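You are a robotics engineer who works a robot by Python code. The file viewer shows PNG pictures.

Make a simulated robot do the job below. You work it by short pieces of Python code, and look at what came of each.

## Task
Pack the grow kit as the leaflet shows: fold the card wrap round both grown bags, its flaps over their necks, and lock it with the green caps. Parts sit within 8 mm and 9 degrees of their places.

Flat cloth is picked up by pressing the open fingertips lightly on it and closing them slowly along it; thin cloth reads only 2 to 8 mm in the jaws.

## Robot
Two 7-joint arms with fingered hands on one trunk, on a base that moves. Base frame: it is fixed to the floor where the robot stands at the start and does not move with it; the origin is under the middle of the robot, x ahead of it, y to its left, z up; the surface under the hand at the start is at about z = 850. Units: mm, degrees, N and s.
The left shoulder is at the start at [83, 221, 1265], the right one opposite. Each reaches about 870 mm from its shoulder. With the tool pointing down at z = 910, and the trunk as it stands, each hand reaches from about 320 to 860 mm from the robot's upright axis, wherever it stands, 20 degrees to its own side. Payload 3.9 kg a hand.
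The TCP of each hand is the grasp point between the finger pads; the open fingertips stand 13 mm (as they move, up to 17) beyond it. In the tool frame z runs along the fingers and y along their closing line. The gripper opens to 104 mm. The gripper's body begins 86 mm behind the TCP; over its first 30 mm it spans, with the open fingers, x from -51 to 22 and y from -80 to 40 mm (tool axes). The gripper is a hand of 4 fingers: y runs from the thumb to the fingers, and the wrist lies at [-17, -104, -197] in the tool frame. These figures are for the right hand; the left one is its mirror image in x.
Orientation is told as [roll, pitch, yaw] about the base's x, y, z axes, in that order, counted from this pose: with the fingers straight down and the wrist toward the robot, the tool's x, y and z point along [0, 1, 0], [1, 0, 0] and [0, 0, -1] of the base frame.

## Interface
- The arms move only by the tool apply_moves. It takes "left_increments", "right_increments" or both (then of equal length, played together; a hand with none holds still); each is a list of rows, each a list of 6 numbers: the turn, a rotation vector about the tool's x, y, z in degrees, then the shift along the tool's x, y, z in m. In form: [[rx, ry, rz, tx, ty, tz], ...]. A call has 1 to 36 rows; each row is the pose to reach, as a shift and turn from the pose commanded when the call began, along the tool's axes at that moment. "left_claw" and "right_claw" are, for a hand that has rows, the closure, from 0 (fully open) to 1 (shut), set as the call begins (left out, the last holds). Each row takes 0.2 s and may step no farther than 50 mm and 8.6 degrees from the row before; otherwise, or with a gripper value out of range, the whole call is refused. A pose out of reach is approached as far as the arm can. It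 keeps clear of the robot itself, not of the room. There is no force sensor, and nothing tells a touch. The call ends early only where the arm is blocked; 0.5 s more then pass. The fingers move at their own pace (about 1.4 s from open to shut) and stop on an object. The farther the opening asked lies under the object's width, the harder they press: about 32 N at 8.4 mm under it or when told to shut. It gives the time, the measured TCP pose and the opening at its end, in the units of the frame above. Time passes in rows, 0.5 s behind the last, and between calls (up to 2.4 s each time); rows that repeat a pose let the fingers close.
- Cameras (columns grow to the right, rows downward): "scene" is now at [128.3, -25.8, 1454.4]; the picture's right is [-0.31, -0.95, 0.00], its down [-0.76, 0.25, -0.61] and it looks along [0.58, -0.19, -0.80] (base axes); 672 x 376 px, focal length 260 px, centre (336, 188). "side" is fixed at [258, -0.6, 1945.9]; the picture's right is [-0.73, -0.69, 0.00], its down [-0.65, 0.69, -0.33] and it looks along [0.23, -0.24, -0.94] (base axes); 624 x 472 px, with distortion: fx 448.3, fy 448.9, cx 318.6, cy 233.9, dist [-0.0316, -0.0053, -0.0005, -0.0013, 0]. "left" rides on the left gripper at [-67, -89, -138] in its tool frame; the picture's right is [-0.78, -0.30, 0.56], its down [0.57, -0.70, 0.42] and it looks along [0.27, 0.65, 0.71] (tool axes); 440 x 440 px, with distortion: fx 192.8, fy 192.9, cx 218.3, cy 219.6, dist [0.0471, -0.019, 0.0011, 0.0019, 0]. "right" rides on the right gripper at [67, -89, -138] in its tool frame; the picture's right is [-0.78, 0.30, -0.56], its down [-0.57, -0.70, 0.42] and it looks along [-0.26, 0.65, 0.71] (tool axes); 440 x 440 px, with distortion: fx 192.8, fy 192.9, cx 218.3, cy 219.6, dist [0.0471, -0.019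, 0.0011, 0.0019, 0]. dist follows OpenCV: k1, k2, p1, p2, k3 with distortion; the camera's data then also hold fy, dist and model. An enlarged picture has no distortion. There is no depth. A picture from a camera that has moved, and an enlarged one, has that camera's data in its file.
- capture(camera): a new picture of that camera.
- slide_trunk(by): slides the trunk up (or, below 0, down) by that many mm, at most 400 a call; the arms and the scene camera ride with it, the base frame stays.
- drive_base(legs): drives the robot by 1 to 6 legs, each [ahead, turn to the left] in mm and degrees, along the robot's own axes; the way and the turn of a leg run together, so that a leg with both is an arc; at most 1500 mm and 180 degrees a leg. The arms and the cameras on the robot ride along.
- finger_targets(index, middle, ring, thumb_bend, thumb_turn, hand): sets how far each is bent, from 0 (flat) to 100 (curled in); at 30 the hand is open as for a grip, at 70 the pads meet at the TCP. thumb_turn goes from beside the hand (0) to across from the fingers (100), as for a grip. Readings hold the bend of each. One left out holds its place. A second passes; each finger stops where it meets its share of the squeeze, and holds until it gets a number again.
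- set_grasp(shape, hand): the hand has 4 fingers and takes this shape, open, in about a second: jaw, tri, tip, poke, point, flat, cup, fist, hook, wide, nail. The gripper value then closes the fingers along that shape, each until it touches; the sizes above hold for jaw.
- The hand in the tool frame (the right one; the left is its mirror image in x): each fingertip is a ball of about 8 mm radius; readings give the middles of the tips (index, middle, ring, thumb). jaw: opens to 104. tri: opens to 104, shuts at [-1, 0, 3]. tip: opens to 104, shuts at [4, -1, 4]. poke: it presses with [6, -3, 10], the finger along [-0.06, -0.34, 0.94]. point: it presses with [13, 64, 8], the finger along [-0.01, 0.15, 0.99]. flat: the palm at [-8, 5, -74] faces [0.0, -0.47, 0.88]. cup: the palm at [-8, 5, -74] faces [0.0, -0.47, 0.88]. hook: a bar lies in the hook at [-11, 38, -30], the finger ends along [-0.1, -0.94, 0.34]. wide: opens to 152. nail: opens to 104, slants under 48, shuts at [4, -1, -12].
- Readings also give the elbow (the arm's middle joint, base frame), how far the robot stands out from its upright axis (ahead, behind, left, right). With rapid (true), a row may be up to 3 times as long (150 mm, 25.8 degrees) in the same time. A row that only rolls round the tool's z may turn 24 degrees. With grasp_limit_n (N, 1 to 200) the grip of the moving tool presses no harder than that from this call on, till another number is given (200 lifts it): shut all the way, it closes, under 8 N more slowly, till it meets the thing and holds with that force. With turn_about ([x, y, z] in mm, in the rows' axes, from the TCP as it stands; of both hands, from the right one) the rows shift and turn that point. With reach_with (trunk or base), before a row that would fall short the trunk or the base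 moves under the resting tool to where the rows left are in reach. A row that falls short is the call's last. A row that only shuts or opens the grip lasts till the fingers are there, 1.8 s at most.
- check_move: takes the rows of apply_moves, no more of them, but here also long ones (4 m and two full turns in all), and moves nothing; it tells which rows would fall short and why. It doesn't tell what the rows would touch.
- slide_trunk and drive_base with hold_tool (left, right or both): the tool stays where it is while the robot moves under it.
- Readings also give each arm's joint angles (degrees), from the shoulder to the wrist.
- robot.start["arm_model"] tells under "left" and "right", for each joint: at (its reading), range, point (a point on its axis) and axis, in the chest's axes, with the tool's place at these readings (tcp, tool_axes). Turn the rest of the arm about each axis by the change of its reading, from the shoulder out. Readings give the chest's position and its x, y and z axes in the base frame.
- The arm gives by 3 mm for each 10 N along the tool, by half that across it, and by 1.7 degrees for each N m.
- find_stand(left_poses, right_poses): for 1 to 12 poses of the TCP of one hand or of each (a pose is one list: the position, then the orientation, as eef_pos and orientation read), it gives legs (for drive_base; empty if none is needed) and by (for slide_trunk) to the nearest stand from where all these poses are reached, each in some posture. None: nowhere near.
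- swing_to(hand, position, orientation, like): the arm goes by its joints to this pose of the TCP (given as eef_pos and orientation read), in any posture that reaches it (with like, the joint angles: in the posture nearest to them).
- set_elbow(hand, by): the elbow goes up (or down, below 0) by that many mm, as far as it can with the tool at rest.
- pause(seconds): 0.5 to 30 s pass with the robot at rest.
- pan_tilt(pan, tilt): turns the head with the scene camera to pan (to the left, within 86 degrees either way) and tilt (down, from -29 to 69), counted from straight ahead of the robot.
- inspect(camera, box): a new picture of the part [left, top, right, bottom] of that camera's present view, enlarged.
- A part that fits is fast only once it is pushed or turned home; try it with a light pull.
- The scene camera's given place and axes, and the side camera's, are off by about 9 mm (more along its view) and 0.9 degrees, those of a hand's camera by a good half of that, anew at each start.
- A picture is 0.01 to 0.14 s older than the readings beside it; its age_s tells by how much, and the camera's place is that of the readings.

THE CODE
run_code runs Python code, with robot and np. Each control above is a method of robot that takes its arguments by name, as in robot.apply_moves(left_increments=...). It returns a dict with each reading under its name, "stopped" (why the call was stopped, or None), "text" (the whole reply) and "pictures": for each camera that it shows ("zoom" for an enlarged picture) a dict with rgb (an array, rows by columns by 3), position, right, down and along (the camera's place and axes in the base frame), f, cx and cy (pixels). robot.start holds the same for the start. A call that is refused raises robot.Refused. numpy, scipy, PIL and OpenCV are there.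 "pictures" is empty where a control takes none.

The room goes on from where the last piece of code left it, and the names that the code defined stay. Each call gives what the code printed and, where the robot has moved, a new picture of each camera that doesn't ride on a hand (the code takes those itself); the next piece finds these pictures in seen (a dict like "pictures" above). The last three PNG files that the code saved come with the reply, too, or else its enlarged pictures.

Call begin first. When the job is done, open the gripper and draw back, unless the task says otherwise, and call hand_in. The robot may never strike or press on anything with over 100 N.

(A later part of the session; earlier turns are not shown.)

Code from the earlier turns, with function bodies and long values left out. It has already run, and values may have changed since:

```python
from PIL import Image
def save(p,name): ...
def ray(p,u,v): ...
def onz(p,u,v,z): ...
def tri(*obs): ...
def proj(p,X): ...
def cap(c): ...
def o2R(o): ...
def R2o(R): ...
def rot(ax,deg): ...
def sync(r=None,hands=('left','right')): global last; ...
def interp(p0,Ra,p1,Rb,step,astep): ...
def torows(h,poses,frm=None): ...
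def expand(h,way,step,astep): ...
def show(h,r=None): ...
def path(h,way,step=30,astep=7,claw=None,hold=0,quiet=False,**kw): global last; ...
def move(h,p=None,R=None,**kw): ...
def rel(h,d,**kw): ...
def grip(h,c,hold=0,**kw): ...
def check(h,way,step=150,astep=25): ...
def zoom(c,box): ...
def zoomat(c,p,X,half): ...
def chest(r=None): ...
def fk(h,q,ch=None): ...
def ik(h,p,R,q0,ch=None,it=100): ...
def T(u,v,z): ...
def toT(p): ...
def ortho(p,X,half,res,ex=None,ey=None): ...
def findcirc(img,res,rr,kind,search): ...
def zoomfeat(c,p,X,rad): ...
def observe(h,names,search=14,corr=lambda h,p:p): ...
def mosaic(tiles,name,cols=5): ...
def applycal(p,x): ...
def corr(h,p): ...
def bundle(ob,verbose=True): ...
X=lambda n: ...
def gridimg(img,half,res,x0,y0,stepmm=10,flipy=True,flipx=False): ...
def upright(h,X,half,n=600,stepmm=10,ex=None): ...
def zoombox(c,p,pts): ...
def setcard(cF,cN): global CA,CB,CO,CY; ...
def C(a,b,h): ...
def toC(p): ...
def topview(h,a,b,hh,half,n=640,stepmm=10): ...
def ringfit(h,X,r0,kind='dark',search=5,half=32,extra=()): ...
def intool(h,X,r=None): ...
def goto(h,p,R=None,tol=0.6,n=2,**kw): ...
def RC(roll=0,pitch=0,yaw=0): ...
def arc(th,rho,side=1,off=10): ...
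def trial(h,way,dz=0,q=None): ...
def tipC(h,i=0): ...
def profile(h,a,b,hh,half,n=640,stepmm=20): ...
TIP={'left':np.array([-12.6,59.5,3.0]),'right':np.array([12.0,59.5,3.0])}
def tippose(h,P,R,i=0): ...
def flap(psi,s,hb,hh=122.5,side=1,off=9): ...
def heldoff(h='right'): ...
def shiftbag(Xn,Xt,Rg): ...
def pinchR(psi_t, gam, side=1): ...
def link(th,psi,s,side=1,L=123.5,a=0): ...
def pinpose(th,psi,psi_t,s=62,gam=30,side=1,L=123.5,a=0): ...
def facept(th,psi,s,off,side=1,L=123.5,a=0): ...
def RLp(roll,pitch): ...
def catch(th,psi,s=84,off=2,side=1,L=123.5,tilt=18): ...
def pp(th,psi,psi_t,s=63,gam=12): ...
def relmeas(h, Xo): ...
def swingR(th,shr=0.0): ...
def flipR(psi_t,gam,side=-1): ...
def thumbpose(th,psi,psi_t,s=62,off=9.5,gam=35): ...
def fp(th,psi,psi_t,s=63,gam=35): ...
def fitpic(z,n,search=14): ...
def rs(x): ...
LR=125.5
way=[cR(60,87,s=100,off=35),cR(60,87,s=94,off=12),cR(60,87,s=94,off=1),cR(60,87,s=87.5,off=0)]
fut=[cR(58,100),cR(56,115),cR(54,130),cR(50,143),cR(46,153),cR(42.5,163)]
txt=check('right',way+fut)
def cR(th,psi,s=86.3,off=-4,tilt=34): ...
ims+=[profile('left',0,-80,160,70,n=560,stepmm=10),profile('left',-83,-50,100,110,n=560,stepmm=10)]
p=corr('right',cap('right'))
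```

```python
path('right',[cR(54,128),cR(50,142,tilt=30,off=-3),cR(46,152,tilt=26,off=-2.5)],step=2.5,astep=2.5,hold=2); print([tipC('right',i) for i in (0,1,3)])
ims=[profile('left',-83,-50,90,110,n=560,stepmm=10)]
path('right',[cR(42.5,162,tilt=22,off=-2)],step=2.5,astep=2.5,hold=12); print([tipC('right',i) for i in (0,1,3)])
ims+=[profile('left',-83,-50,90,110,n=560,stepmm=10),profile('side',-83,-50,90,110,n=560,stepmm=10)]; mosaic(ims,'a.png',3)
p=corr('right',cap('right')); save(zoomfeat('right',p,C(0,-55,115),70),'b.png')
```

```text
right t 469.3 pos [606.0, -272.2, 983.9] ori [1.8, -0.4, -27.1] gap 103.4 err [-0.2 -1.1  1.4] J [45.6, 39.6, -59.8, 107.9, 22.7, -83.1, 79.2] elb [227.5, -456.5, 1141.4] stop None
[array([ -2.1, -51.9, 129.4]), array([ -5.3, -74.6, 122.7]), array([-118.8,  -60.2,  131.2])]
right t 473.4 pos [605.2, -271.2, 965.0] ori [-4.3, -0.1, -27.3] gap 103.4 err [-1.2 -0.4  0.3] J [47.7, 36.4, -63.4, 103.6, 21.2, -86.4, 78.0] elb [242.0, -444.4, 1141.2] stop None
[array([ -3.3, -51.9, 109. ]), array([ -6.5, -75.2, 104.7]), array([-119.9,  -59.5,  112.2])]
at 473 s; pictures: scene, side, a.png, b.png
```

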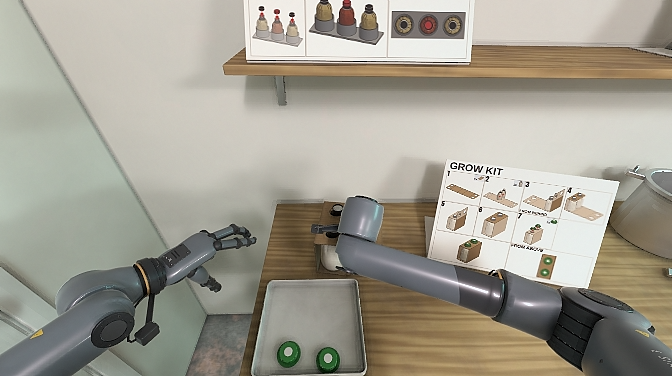

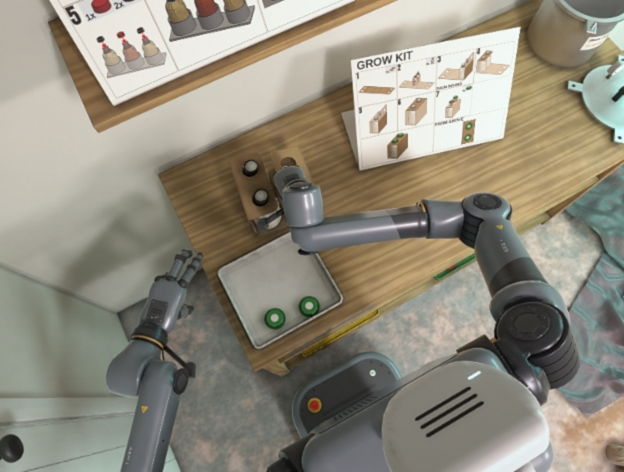

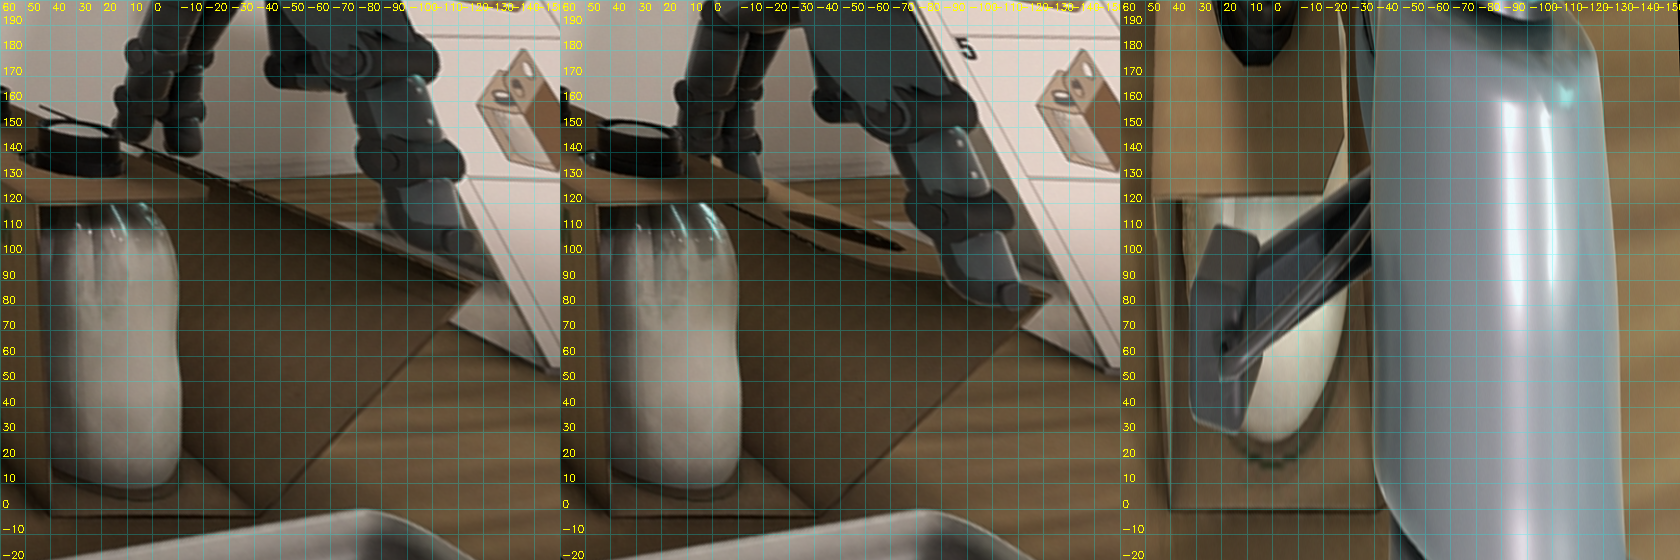

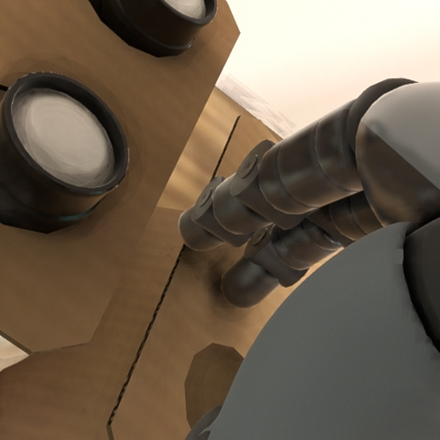

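```python
path('right',[cR(46,152,tilt=24,off=-2),cR(49,144,tilt=24,off=-1),cR(51,143,s=90,tilt=24,off=4),cR(52,141,s=90,tilt=24,off=40)],step=3,astep=2,hold=1)
move('right',C(-100,-170,210),RC(15,-20,25),step=15,astep=5,hold=2)
ims=[profile('left',-83,-50,90,110,n=560,stepmm=10),profile('side',-83,-50,90,110,n=560,stepmm=10)]; mosaic(ims,'a.png',2)
for a in (-41,41): ringfit('side',C(a,0,140),15.6)
```

```text
right t 479.3 pos [594.9, -292.8, 1037.3] ori [14.8, -0.1, -27.1] gap 103.4 err [-0.9 -1.1 -0.4] J [39.6, 48.1, -48.1, 117.7, 30.3, -76.2, 79.2] elb [183.0, -486.2, 1148.6] stop None
right t 481.6 pos [522.0, -349.3, 1061.8] ori [14.8, -20.0, -2.2] gap 103.4 err [ 0.6 -1.1 -0.2] J [13.4, 76.3, -33.6, 132.6, 29.9, -33.2, 60.4] elb [33.3, -536.5, 1209.3] stop None
ring [ 651.9 -222.3  992. ] C [-40.5   1.3 140. ] r 15.7 s 3.1
ring [ 724.4 -259.4  992. ] C [ 40.9   1.  140. ] r 15.7 s 2.7
at 482 s; pictures: scene, side, a.png
```

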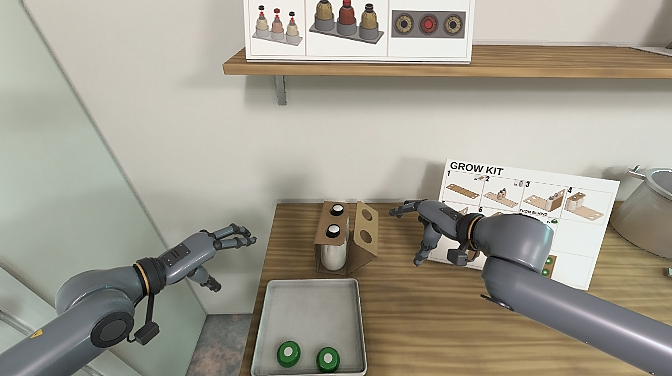

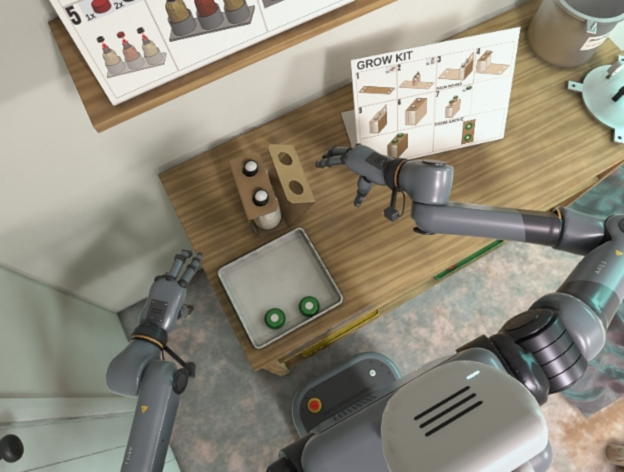

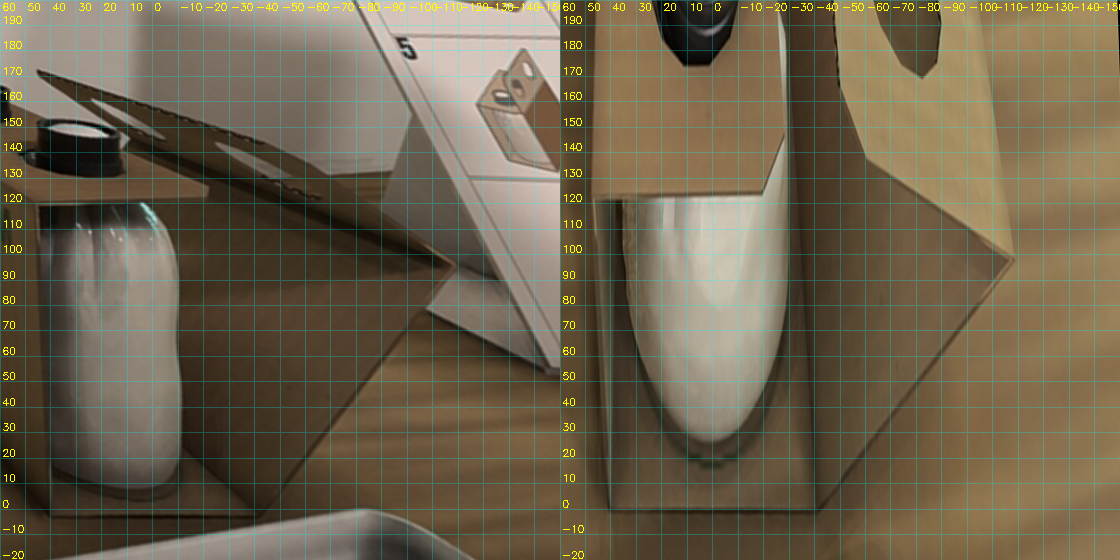

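```python
RW=RC(68,0,0)
way=[tippose('right',C(-30,-190,160),RC(50,-5,5)),tippose('right',C(0,-150,112),RW)]
print(check('right',way)[:50]); path('right',way,step=15,astep=5,hold=1)
r=robot.set_grasp(shape='tri',hand='left'); last=r
PINL=np.array([1,0,3.5])
def lp(th,psi,psi_t,s=65,gam=22):
    R=pinchR(psi_t,gam,-1); return (link(th,psi,s,-1,LR)-R@PINL,R)
p1,R1=lp(52,145,118,s=96)
way=[(C(-110,120,235),RC(0,-25,-55)),(p1+[0,0,50],R1),(p1,R1)]
fut=[lp(52,145,118),lp(70,148,122),lp(90,158,130)]
trial('left',way+fut); txt=check('left',way+fut); print(txt[:200])
if 'every row' in txt:
    path('left',way[:2],claw=0.8,step=18,astep=5,hold=2); print([tipC('left',i) for i in (0,1,3)])
    p=corr('right',cap('right')); save(zoomfeat('right',p,C(0,-40,160),80),'b.png')
    Image.fromarray(profile('side',-83,-50,90,110,n=560,stepmm=10)).save('a.png')
```

```text
every row is in reach
right fingertips at the last
right t 484.9 pos [562.0, -356.7, 955.2] ori [67.9, 0.1, -27.2] gap 103.4 err [-1.4 -1.1  1. ] J [22.7, 67.3, -55.8, 106.5, 71.4, 5.5, 64.7] elb [74.7, -525.2, 1169.9] stop None
 q [ 25.  61. -21. 117.  94. -48. -28.] e 0.0 0.0 elbT [ 261.  461. 1167.] wristT [ 568.  298. 1221.]
 q [ 46.  27. -30.  83.  94. -57. -69.] e 0.0 0.0 elbT [ 377.  309. 1129.] wristT [ 688.  148. 1175.]
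 q [ 43.  22. -28.  78.  91. -58. -75.] e 0.0 0.0 elbT [ 366.  292. 1107.] wristT [ 688.  148. 1125.]
 q [ 42.  19. -29.  76.  89. -56. -76.] e 0.0 0.0 elbT [ 366.  274. 1101.] wristT [ 684.  123. 1107.]
 q [ 40.  20. -22.  76.  93. -61. -80.] e 0.0 0.0 elbT [ 358.  285. 1096.] wristT [ 690.  167. 1110.]
 q [ 38.  18. -11.  70.  99. -69. -89.] e 0.0 0.0 elbT [ 350.  285. 1088.] wristT [ 698.  227. 1080.]
every row is in reach
left fingertips at the last pose, as now bent (base frame): [[665.0, -261.0, 1036.0], [686.0, -267.0, 1043.0], [723.0, -184.0, 1045.0], [716.0, -180.0, 964.0]]
left t 490.3 pos [669.3, -273.5, 1058.3] ori [21.8, -28.2, -116.7] gap 21.6 err [1.1 1.4 0.8] J [48.8, 31.4, -35.3, 82.9, 99.7, -52.5, -69.3] elb [468.9, 179.8, 1148.3] stop None
[array([ -7.3, -56. , 209.2]), array([ 10.4, -51.7, 215.3]), array([ -0.9, -20.5, 195.2])]
at 490 s; pictures: scene, side, b.png, a.png
```

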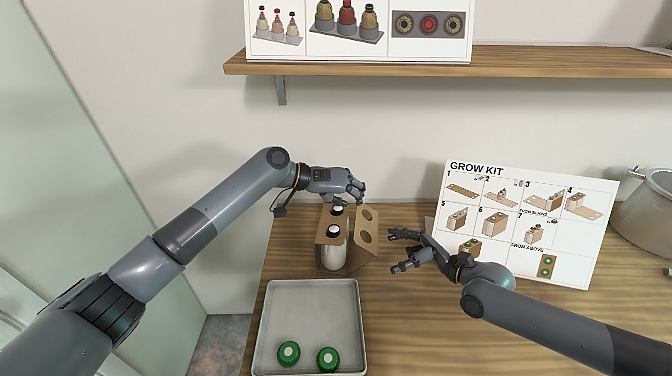

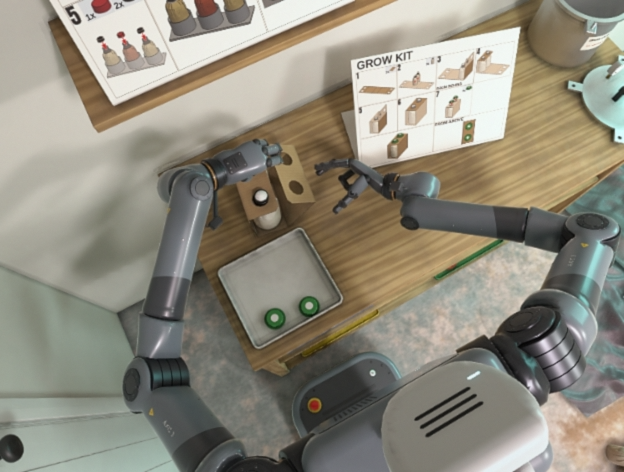

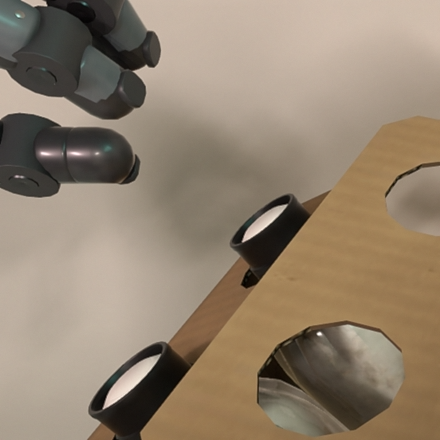

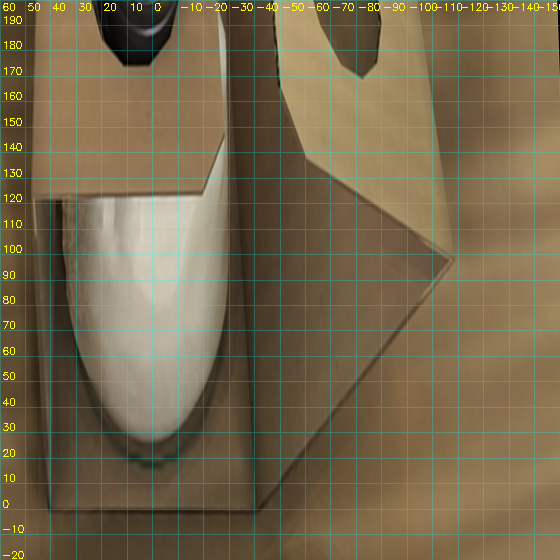

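```python
move('left',p1,R1,step=7,hold=1,quiet=True)
p=corr('left',cap('left')); za=zoomfeat('left',p,C(0,-35,140),65)
move('left',*lp(52,145,118),step=4,hold=2); print([tipC('left',i) for i in (0,1,3)])
p=corr('left',cap('left')); zb=zoomfeat('left',p,C(0,-45,135),65)
p=corr('right',cap('right')); zc=zoomfeat('right',p,C(0,-50,135),65); mosaic([za['rgb'],zb['rgb'],zc['rgb']],'b.png',3)
Image.fromarray(profile('scene',0,-40,130,80,n=560,stepmm=10)).save('a.png')
```

```text
left t 494.5 pos [657.2, -295.3, 988.7] ori [21.8, -28.2, -116.7] gap 21.6 err [ 0.5  2.3 -1.1] J [46.0, 24.9, -37.3, 76.3, 97.9, -49.5, -76.4] elb [456.5, 157.7, 1121.3] stop None
[array([ -8.3, -80.9, 139.6]), array([  9.4, -76.6, 145.7]), array([ -1.9, -45.4, 125.6])]
at 494 s; pictures: scene, side, b.png, a.png
```

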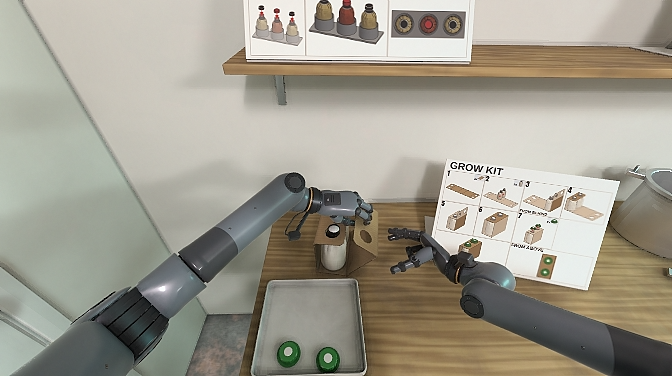

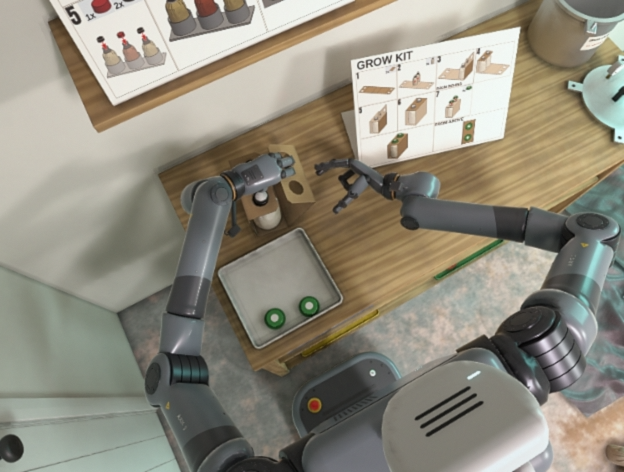

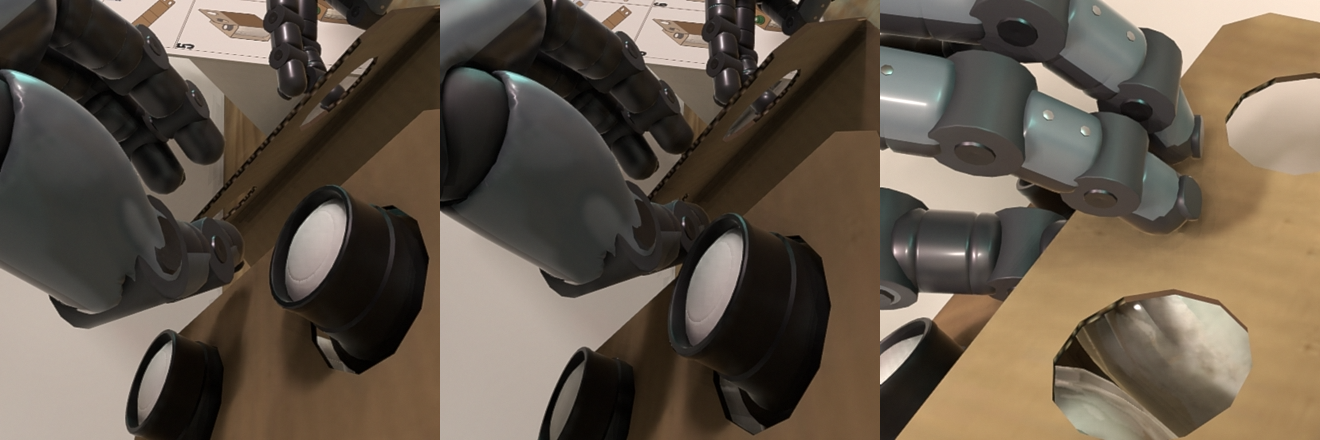

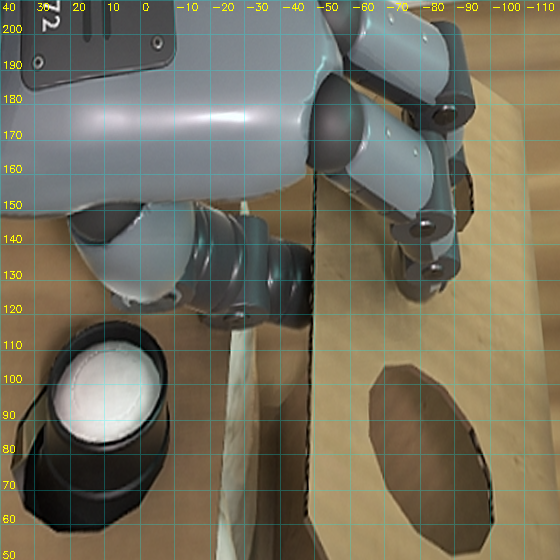

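```python
grip('left',1.0,grasp_limit_n=10,hold=1); print([tipC('left',i) for i in (0,1,3)])
path('left',[lp(56,141,118),lp(64,143,120),lp(72,147,123),lp(80,152,127),lp(86,155.5,130)],step=3,astep=2,hold=2); print([tipC('left',i) for i in (0,1,3)])
ims=[profile('side',-83,-10,90,110,n=560,stepmm=10),profile('scene',-83,-10,110,110,n=560,stepmm=10)]; mosaic(ims,'a.png',2)
p=corr('left',cap('left')); zb=zoomfeat('left',p,C(-20,0,135),65)
p=corr('right',cap('right')); zc=zoomfeat('right',p,C(0,0,140),70); mosaic([zb['rgb'],zc['rgb']],'b.png',2)
```

```text
left t 496.4 pos [655.7, -297.0, 991.6] ori [22.0, -28.5, -116.8] gap 1.6 err [-1.   0.6  1.8] J [45.9, 24.8, -37.1, 76.2, 98.1, -49.5, -76.7] elb [453.5, 152.7, 1119.5] stop None
[array([ -8.4, -74.5, 137.9]), array([  7.8, -67.9, 144.1]), array([ -2.3, -56.5, 133.1])]
left t 503.1 pos [691.5, -229.2, 1005.2] ori [21.8, -40.3, -116.7] gap 0.3 err [ 1.   1.5 -0.2] J [41.0, 27.1, -23.9, 70.0, 112.7, -60.3, -90.3] elb [445.7, 184.1, 1109.9] stop None
[array([ -8. ,   2.4, 153.7]), array([  9.1,   9.8, 158.4]), array([ -1.8,  18.5, 145.1])]
at 503 s; pictures: scene, side, a.png, b.png
```

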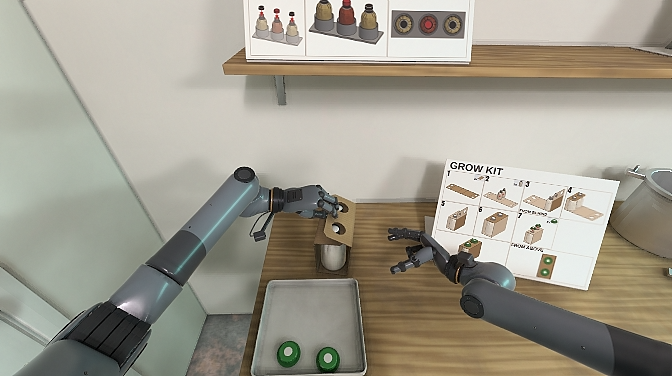

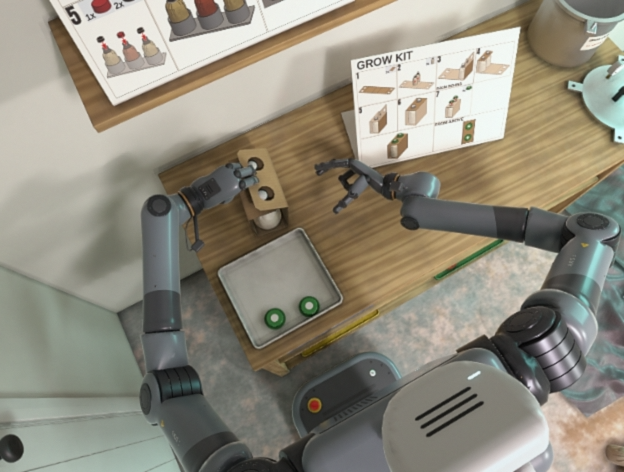

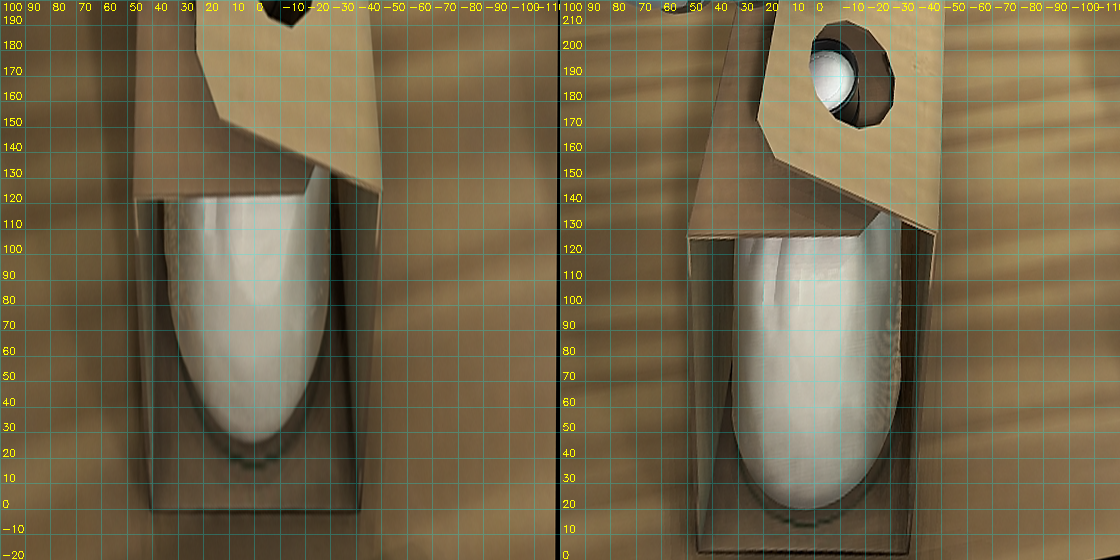

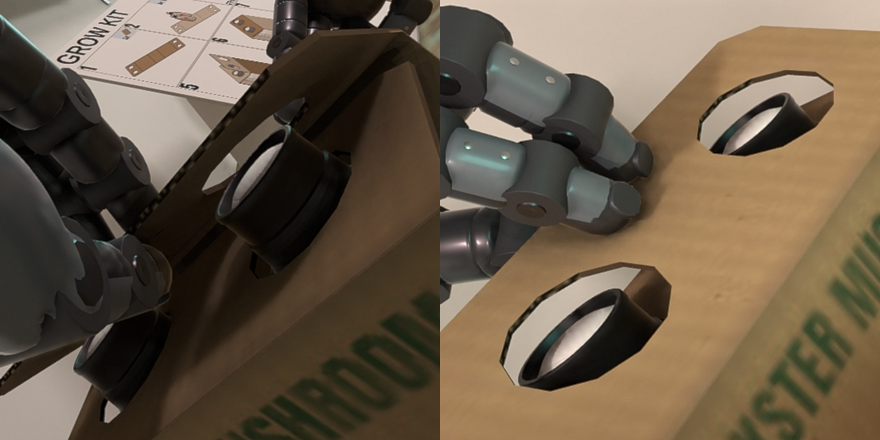

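```python
path('left',[lp(89,157,131),lp(91,160,132),lp(91,163,133)],step=2,astep=2,hold=2); print([tipC('left',i) for i in (0,1,3)])
path('right',[tippose('right',C(0,-62,110),RW)],step=8,hold=2); print([tipC('right',i) for i in (0,1,3)])
ims=[profile('side',-83,-10,90,110,n=560,stepmm=10),profile('side',0,-20,120,60,n=560,stepmm=10),topview('side',0,0,136,80,560)]; mosaic(ims,'a.png',3)
p=corr('left',cap('left')); zb=zoomfeat('left',p,C(-20,0,135),65)
p=corr('right',cap('right')); zc=zoomfeat('right',p,C(0,-15,130),70); mosaic([zb['rgb'],zc['rgb']],'b.png',2)
```

```text
left t 505.6 pos [696.8, -217.9, 1000.3] ori [21.9, -43.4, -116.6] gap 0.5 err [-0.1  0.3  2.7] J [40.3, 26.1, -20.9, 66.2, 115.4, -63.3, -94.2] elb [441.5, 176.4, 1107.2] stop None
[array([ -8.3,  14.9, 149.3]), array([  8.8,  22.6, 153.7]), array([ -0.9,  30.5, 139.5])]
right t 508.5 pos [602.2, -278.9, 952.4] ori [67.8, 0.2, -27.0] gap 103.4 err [-1.  -1.8  0.2] J [11.1, 40.1, -36.2, 103.8, 50.1, -15.5, 64.2] elb [78.8, -443.5, 1059.6] stop None
[array([ -2.5, -64.2, 110.2]), array([ -5.9, -67.7,  86.8]), array([-119.2,  -69.8,  103.7])]
at 509 s; pictures: scene, side, a.png, b.png
```

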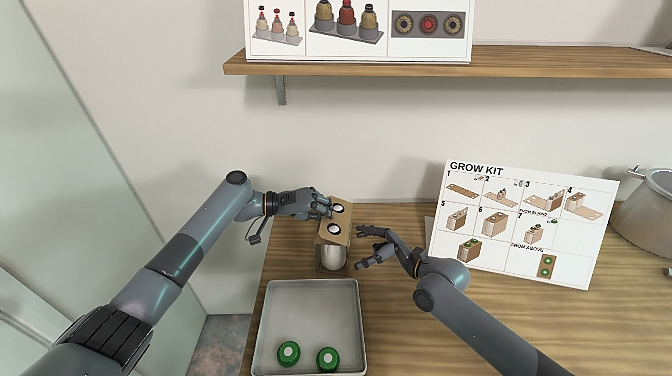

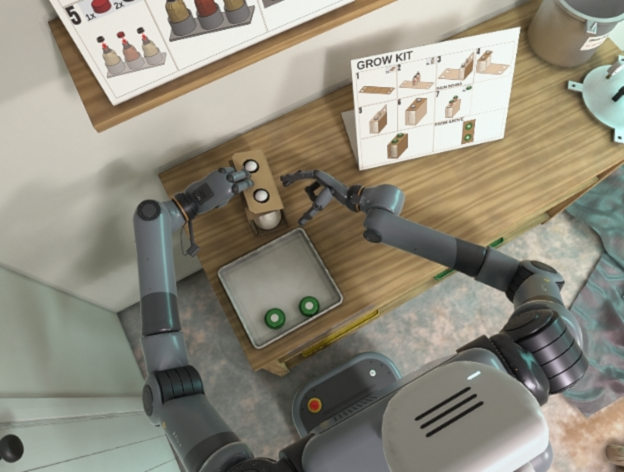

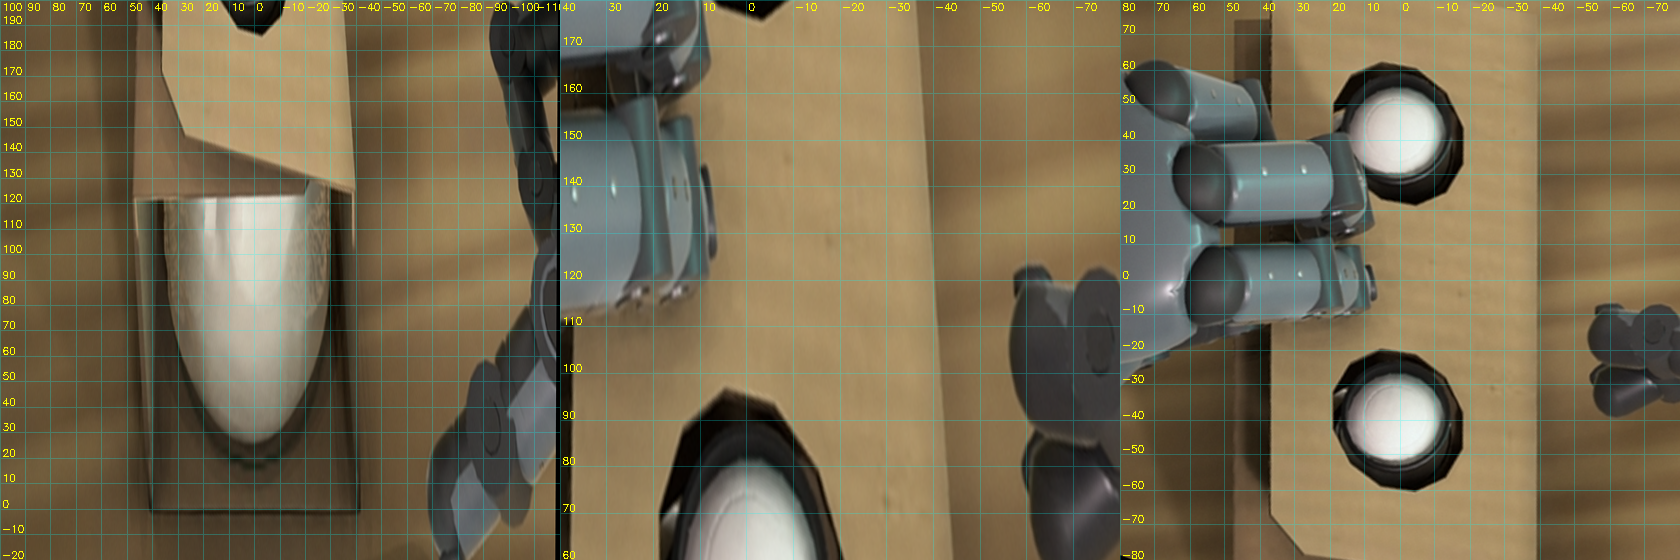

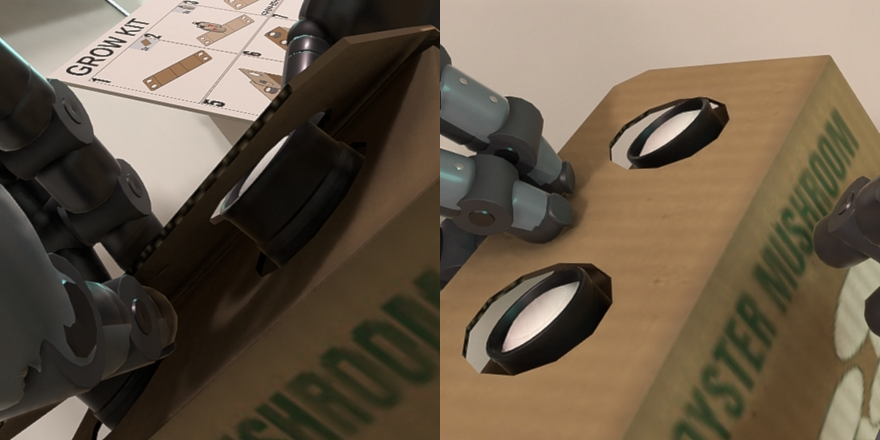

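```python
path('left',[lp(90.8,166,134),lp(90.6,169,135)],step=2,astep=2,hold=2); print([tipC('left',i) for i in (0,1,3)])
rel('right',15.5*CB,step=3,hold=2); print([tipC('right',i) for i in (0,1,3)])
ims=[profile('side',-83,-10,90,110,n=560,stepmm=10),profile('side',0,-20,120,60,n=560,stepmm=10),topview('side',0,0,136,80,560)]; mosaic(ims,'a.png',3)
p=corr('left',cap('left')); zb=zoomfeat('left',p,C(-20,0,135),65)
p=corr('right',cap('right')); zc=zoomfeat('right',p,C(0,-15,130),70); mosaic([zb['rgb'],zc['rgb']],'b.png',2)
```

```text
left t 510.0 pos [697.7, -216.0, 995.0] ori [22.3, -45.6, -117.1] gap 0.9 err [0.4 1.4 4. ] J [40.3, 24.7, -19.3, 62.8, 116.9, -65.2, -97.1] elb [443.3, 172.7, 1103.7] stop None
[array([ -7.2,  16.9, 144.9]), array([  8.7,  24.9, 148.6]), array([ -0.9,  32.3, 134.1])]
right t 511.8 pos [609.7, -263.9, 951.7] ori [67.8, -0.1, -27.3] gap 103.4 err [-0.5 -0.7 -0.5] J [11.1, 36.6, -35.7, 103.0, 46.9, -17.2, 64.8] elb [83.8, -428.8, 1049.5] stop None
[array([ -2.6, -47.7, 109.8]), array([ -5.9, -51.3,  86.3]), array([-119.3,  -52.7,  102.6])]
at 512 s; pictures: scene, side, a.png, b.png
```

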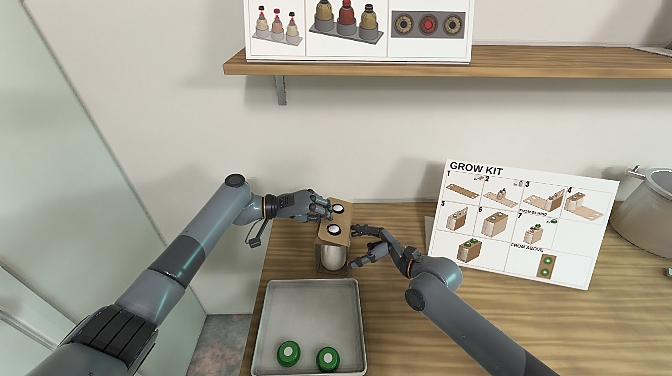

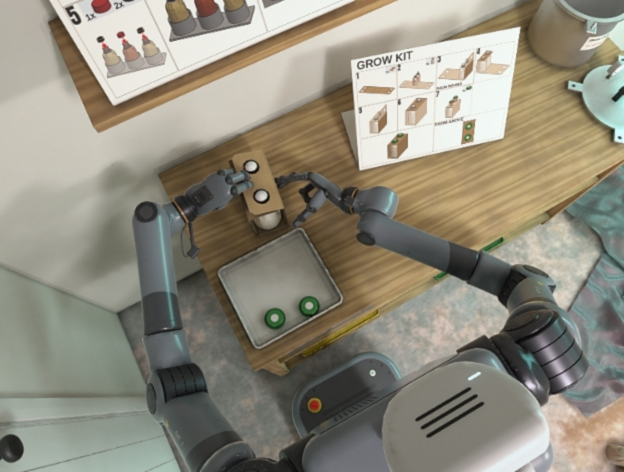

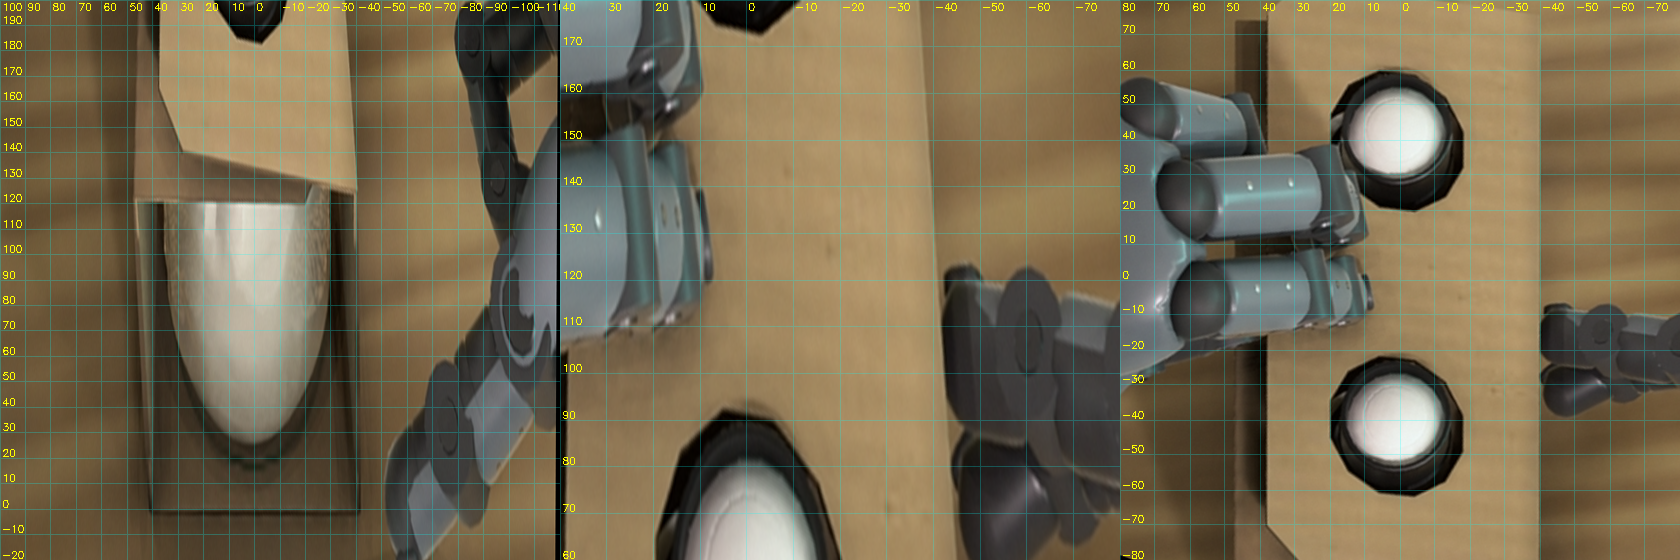

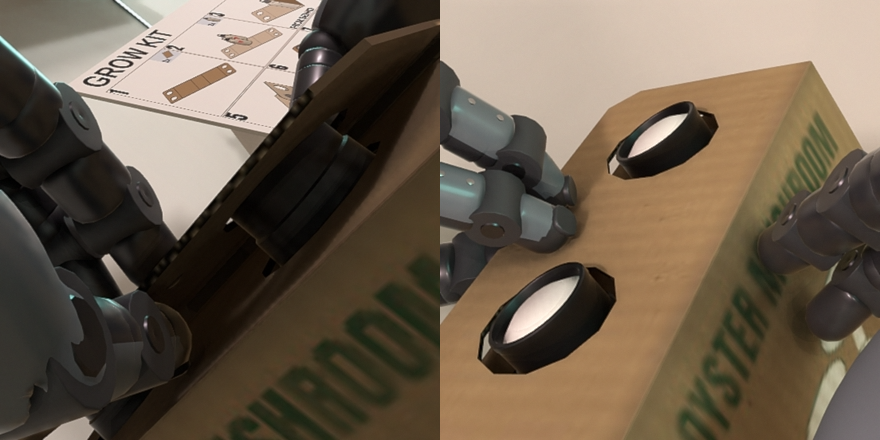

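```python
rel('left',[0,0,3],step=1.5,hold=1,quiet=True)
r=robot.finger_targets(index=58,middle=58,hand='left'); last=r; print([tipC('left',i) for i in (0,1,3)],last['left_bend'])
rel('left',[0,0,1]+12*CB,step=2,hold=1,quiet=True); print([tipC('left',i) for i in (0,1,3)])
ims=[profile('side',-83,0,100,70,n=560,stepmm=10)]
rel('left',[0,0,3]+22*CB,step=3,hold=2); print([tipC('left',i) for i in (0,1,3)])
ims+=[profile('side',-83,0,100,70,n=560,stepmm=10),topview('side',0,0,130,80,560)]; mosaic(ims,'a.png',3)
p=corr('left',cap('left')); zb=zoomfeat('left',p,C(-20,0,135),65)
p=corr('right',cap('right')); zc=zoomfeat('right',p,C(0,-5,130),75); mosaic([zb['rgb'],zc['rgb']],'b.png',2)
```

```text
[array([ -8.1,   9.1, 150.2]), array([  9.4,  16.9, 154.3]), array([ -1. ,  32. , 132.3])] [61.0, 65.0, 100.0, 69.0, 100.0]
[array([ -9.1,  18.2, 155.5]), array([  9.6,  23.9, 162.1]), array([ -0.1,  44.9, 135. ])]
left t 517.9 pos [712.5, -185.7, 998.2] ori [22.0, -45.1, -116.8] gap 19.9 err [-0.1  1.4  0.2] J [41.1, 27.7, -18.5, 61.1, 118.9, -68.3, -97.6] elb [446.3, 186.1, 1113.1] stop None
[array([-10.4,  39.4, 157.9]), array([  8.6,  43.9, 164.2]), array([ -1.4,  66.1, 137.3])]
at 518 s; pictures: scene, side, a.png, b.png
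```

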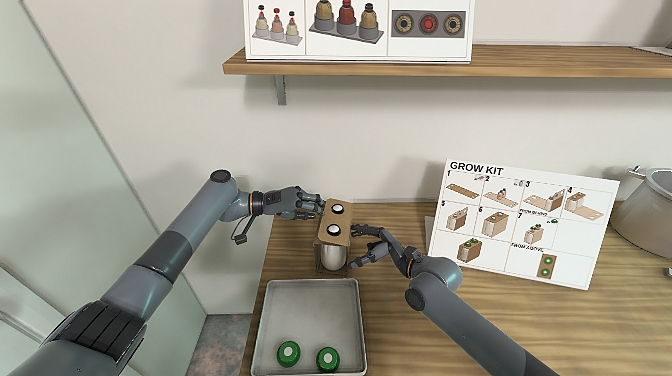

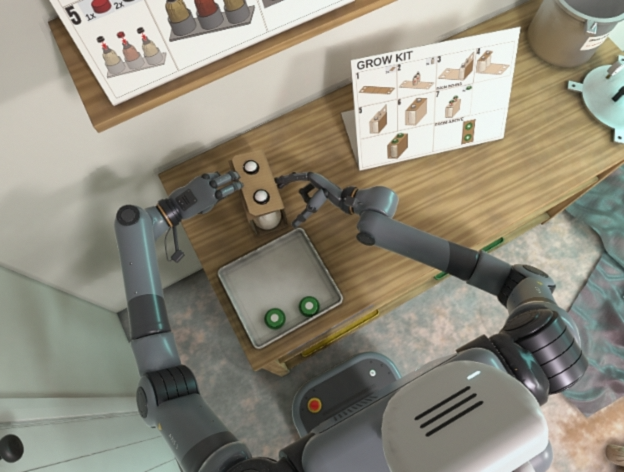

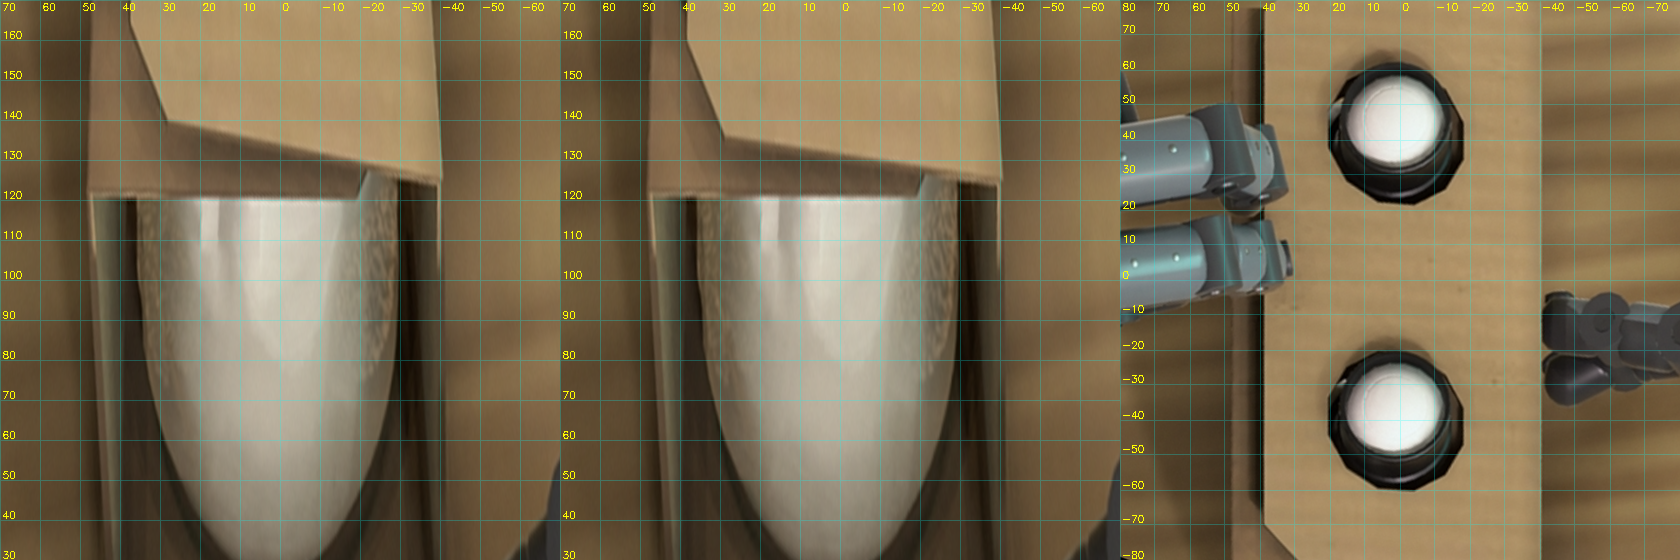

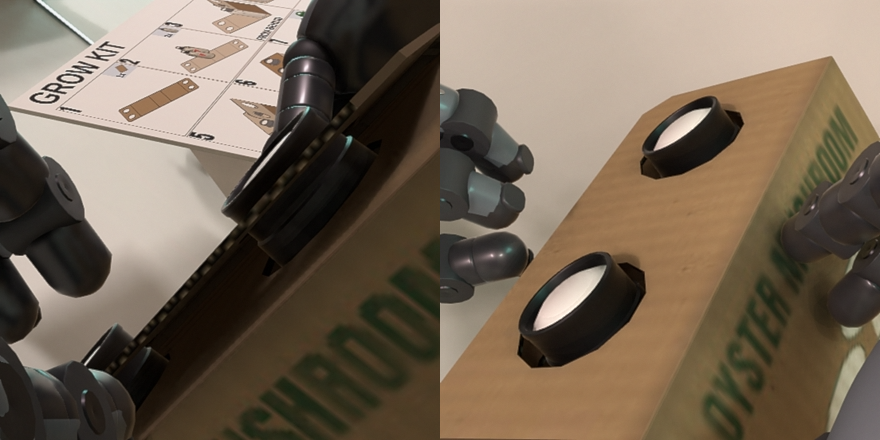

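```python
rel('left',[0,0,30],step=8,quiet=True)
r=robot.set_grasp(shape='tri',hand='left'); last=r
Rp=pinchR(98,12,-1)
def beak(h): return (C(0,25,h)-Rp@PINL,Rp)
move('left',*beak(178),claw=0.98,step=10,astep=4,hold=3,grasp_limit_n=15); print([tipC('left',i) for i in (0,1,3)])
move('left',*beak(148),step=6,quiet=True)
move('left',*beak(133),step=2,hold=3); print([tipC('left',i) for i in (0,1,3)])
ims=[profile('side',-83,0,100,70,n=560,stepmm=10),profile('scene',-83,0,110,70,n=560,stepmm=10)]; mosaic(ims,'a.png',2)
p=corr('left',cap('left')); zb=zoomfeat('left',p,C(-20,10,125),65)
p=corr('right',cap('right')); zc=zoomfeat('right',p,C(0,-5,130),75); mosaic([zb['rgb'],zc['rgb']],'b.png',2)
```

```text
left t 523.5 pos [698.8, -218.6, 1033.1] ori [12.0, -8.1, -117.0] gap 12.1 err [ 1.4 -0.3 -0.1] J [59.1, 33.2, -42.1, 73.4, 94.9, -68.7, -64.5] elb [491.7, 166.4, 1190.0] stop None
[array([ -7. ,  16.4, 176.7]), array([ 11.1,  11.6, 180.8]), array([  1.6,  43.3, 175.3])]
left t 527.8 pos [696.5, -217.0, 991.4] ori [12.2, -8.1, -117.0] gap 3.8 err [-0.9  1.3  3.2] J [57.1, 31.6, -44.1, 70.3, 94.7, -65.7, -68.5] elb [481.7, 156.8, 1178.5] stop None
[array([-10.5,  15.2, 135.6]), array([  8.2,  17.4, 139.8]), array([ -2.4,  35.1, 135.8])]
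at 528 s; pictures: scene, side, a.png, b.png
```

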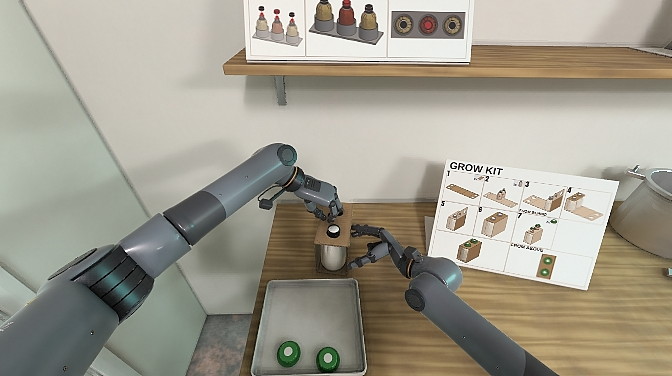

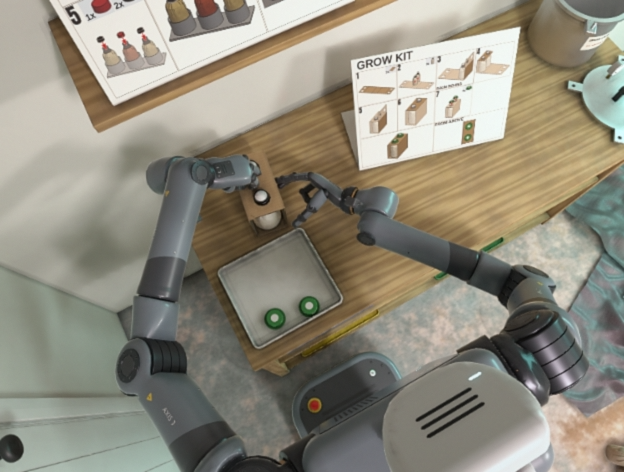

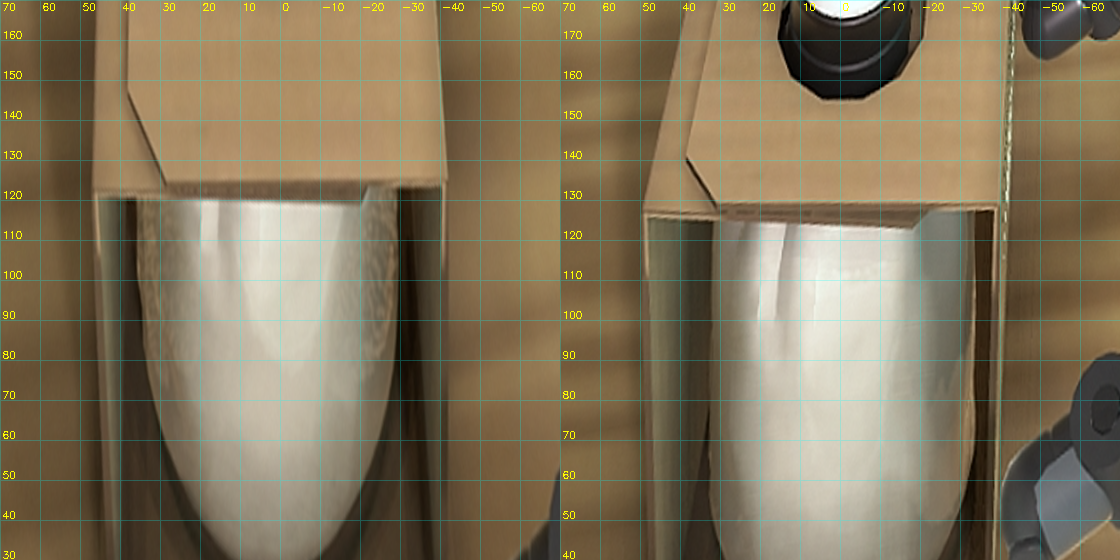

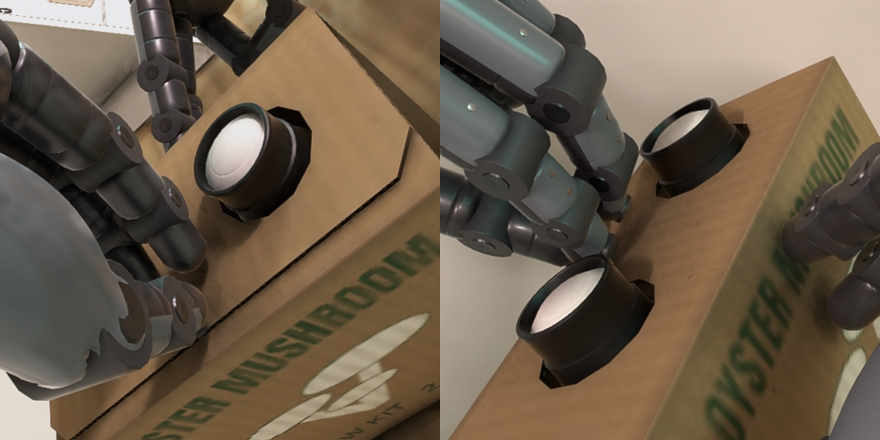

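```python
move('left',*beak(175),step=4,quiet=True)
path('left',[(C(-60,110,225),RC(0,-20,-60)),(C(-185,170,170),RC(0,-38,-22))],step=18,astep=5,hold=1,claw=0.5)
ims=[profile('side',-83,0,70,80,n=560,stepmm=10)]
rel('right',-4*CB,step=1,hold=2,quiet=True); ims.append(profile('side',-83,0,70,80,n=560,stepmm=10))
rel('right',-8*CB,step=1.5,hold=3,quiet=True); ims.append(profile('side',-83,0,70,80,n=560,stepmm=10)); mosaic(ims,'a.png',3)
Image.fromarray(profile('left',-83,0,80,90,n=700,stepmm=10)).save('b.png')
for a in (-41,41): ringfit('side',C(a,0,140),15.6)
```

```text
left t 534.2 pos [599.7, -5.4, 1024.4] ori [-0.5, -37.8, -48.4] gap 50.8 err [0.4 1.1 2.4] J [-19.9, 45.9, -12.2, 135.3, 30.5, -23.0, 7.8] elb [206.7, 377.8, 1084.7] stop None
ring [ 652.1 -221.7  992. ] C [-40.6   1.9 140. ] r 15.7 s 3.7
ring [ 724.9 -258.5  992. ] C [ 41.   2. 140.] r 15.8 s 2.8
at 537 s; pictures: scene, side, a.png, b.png
```

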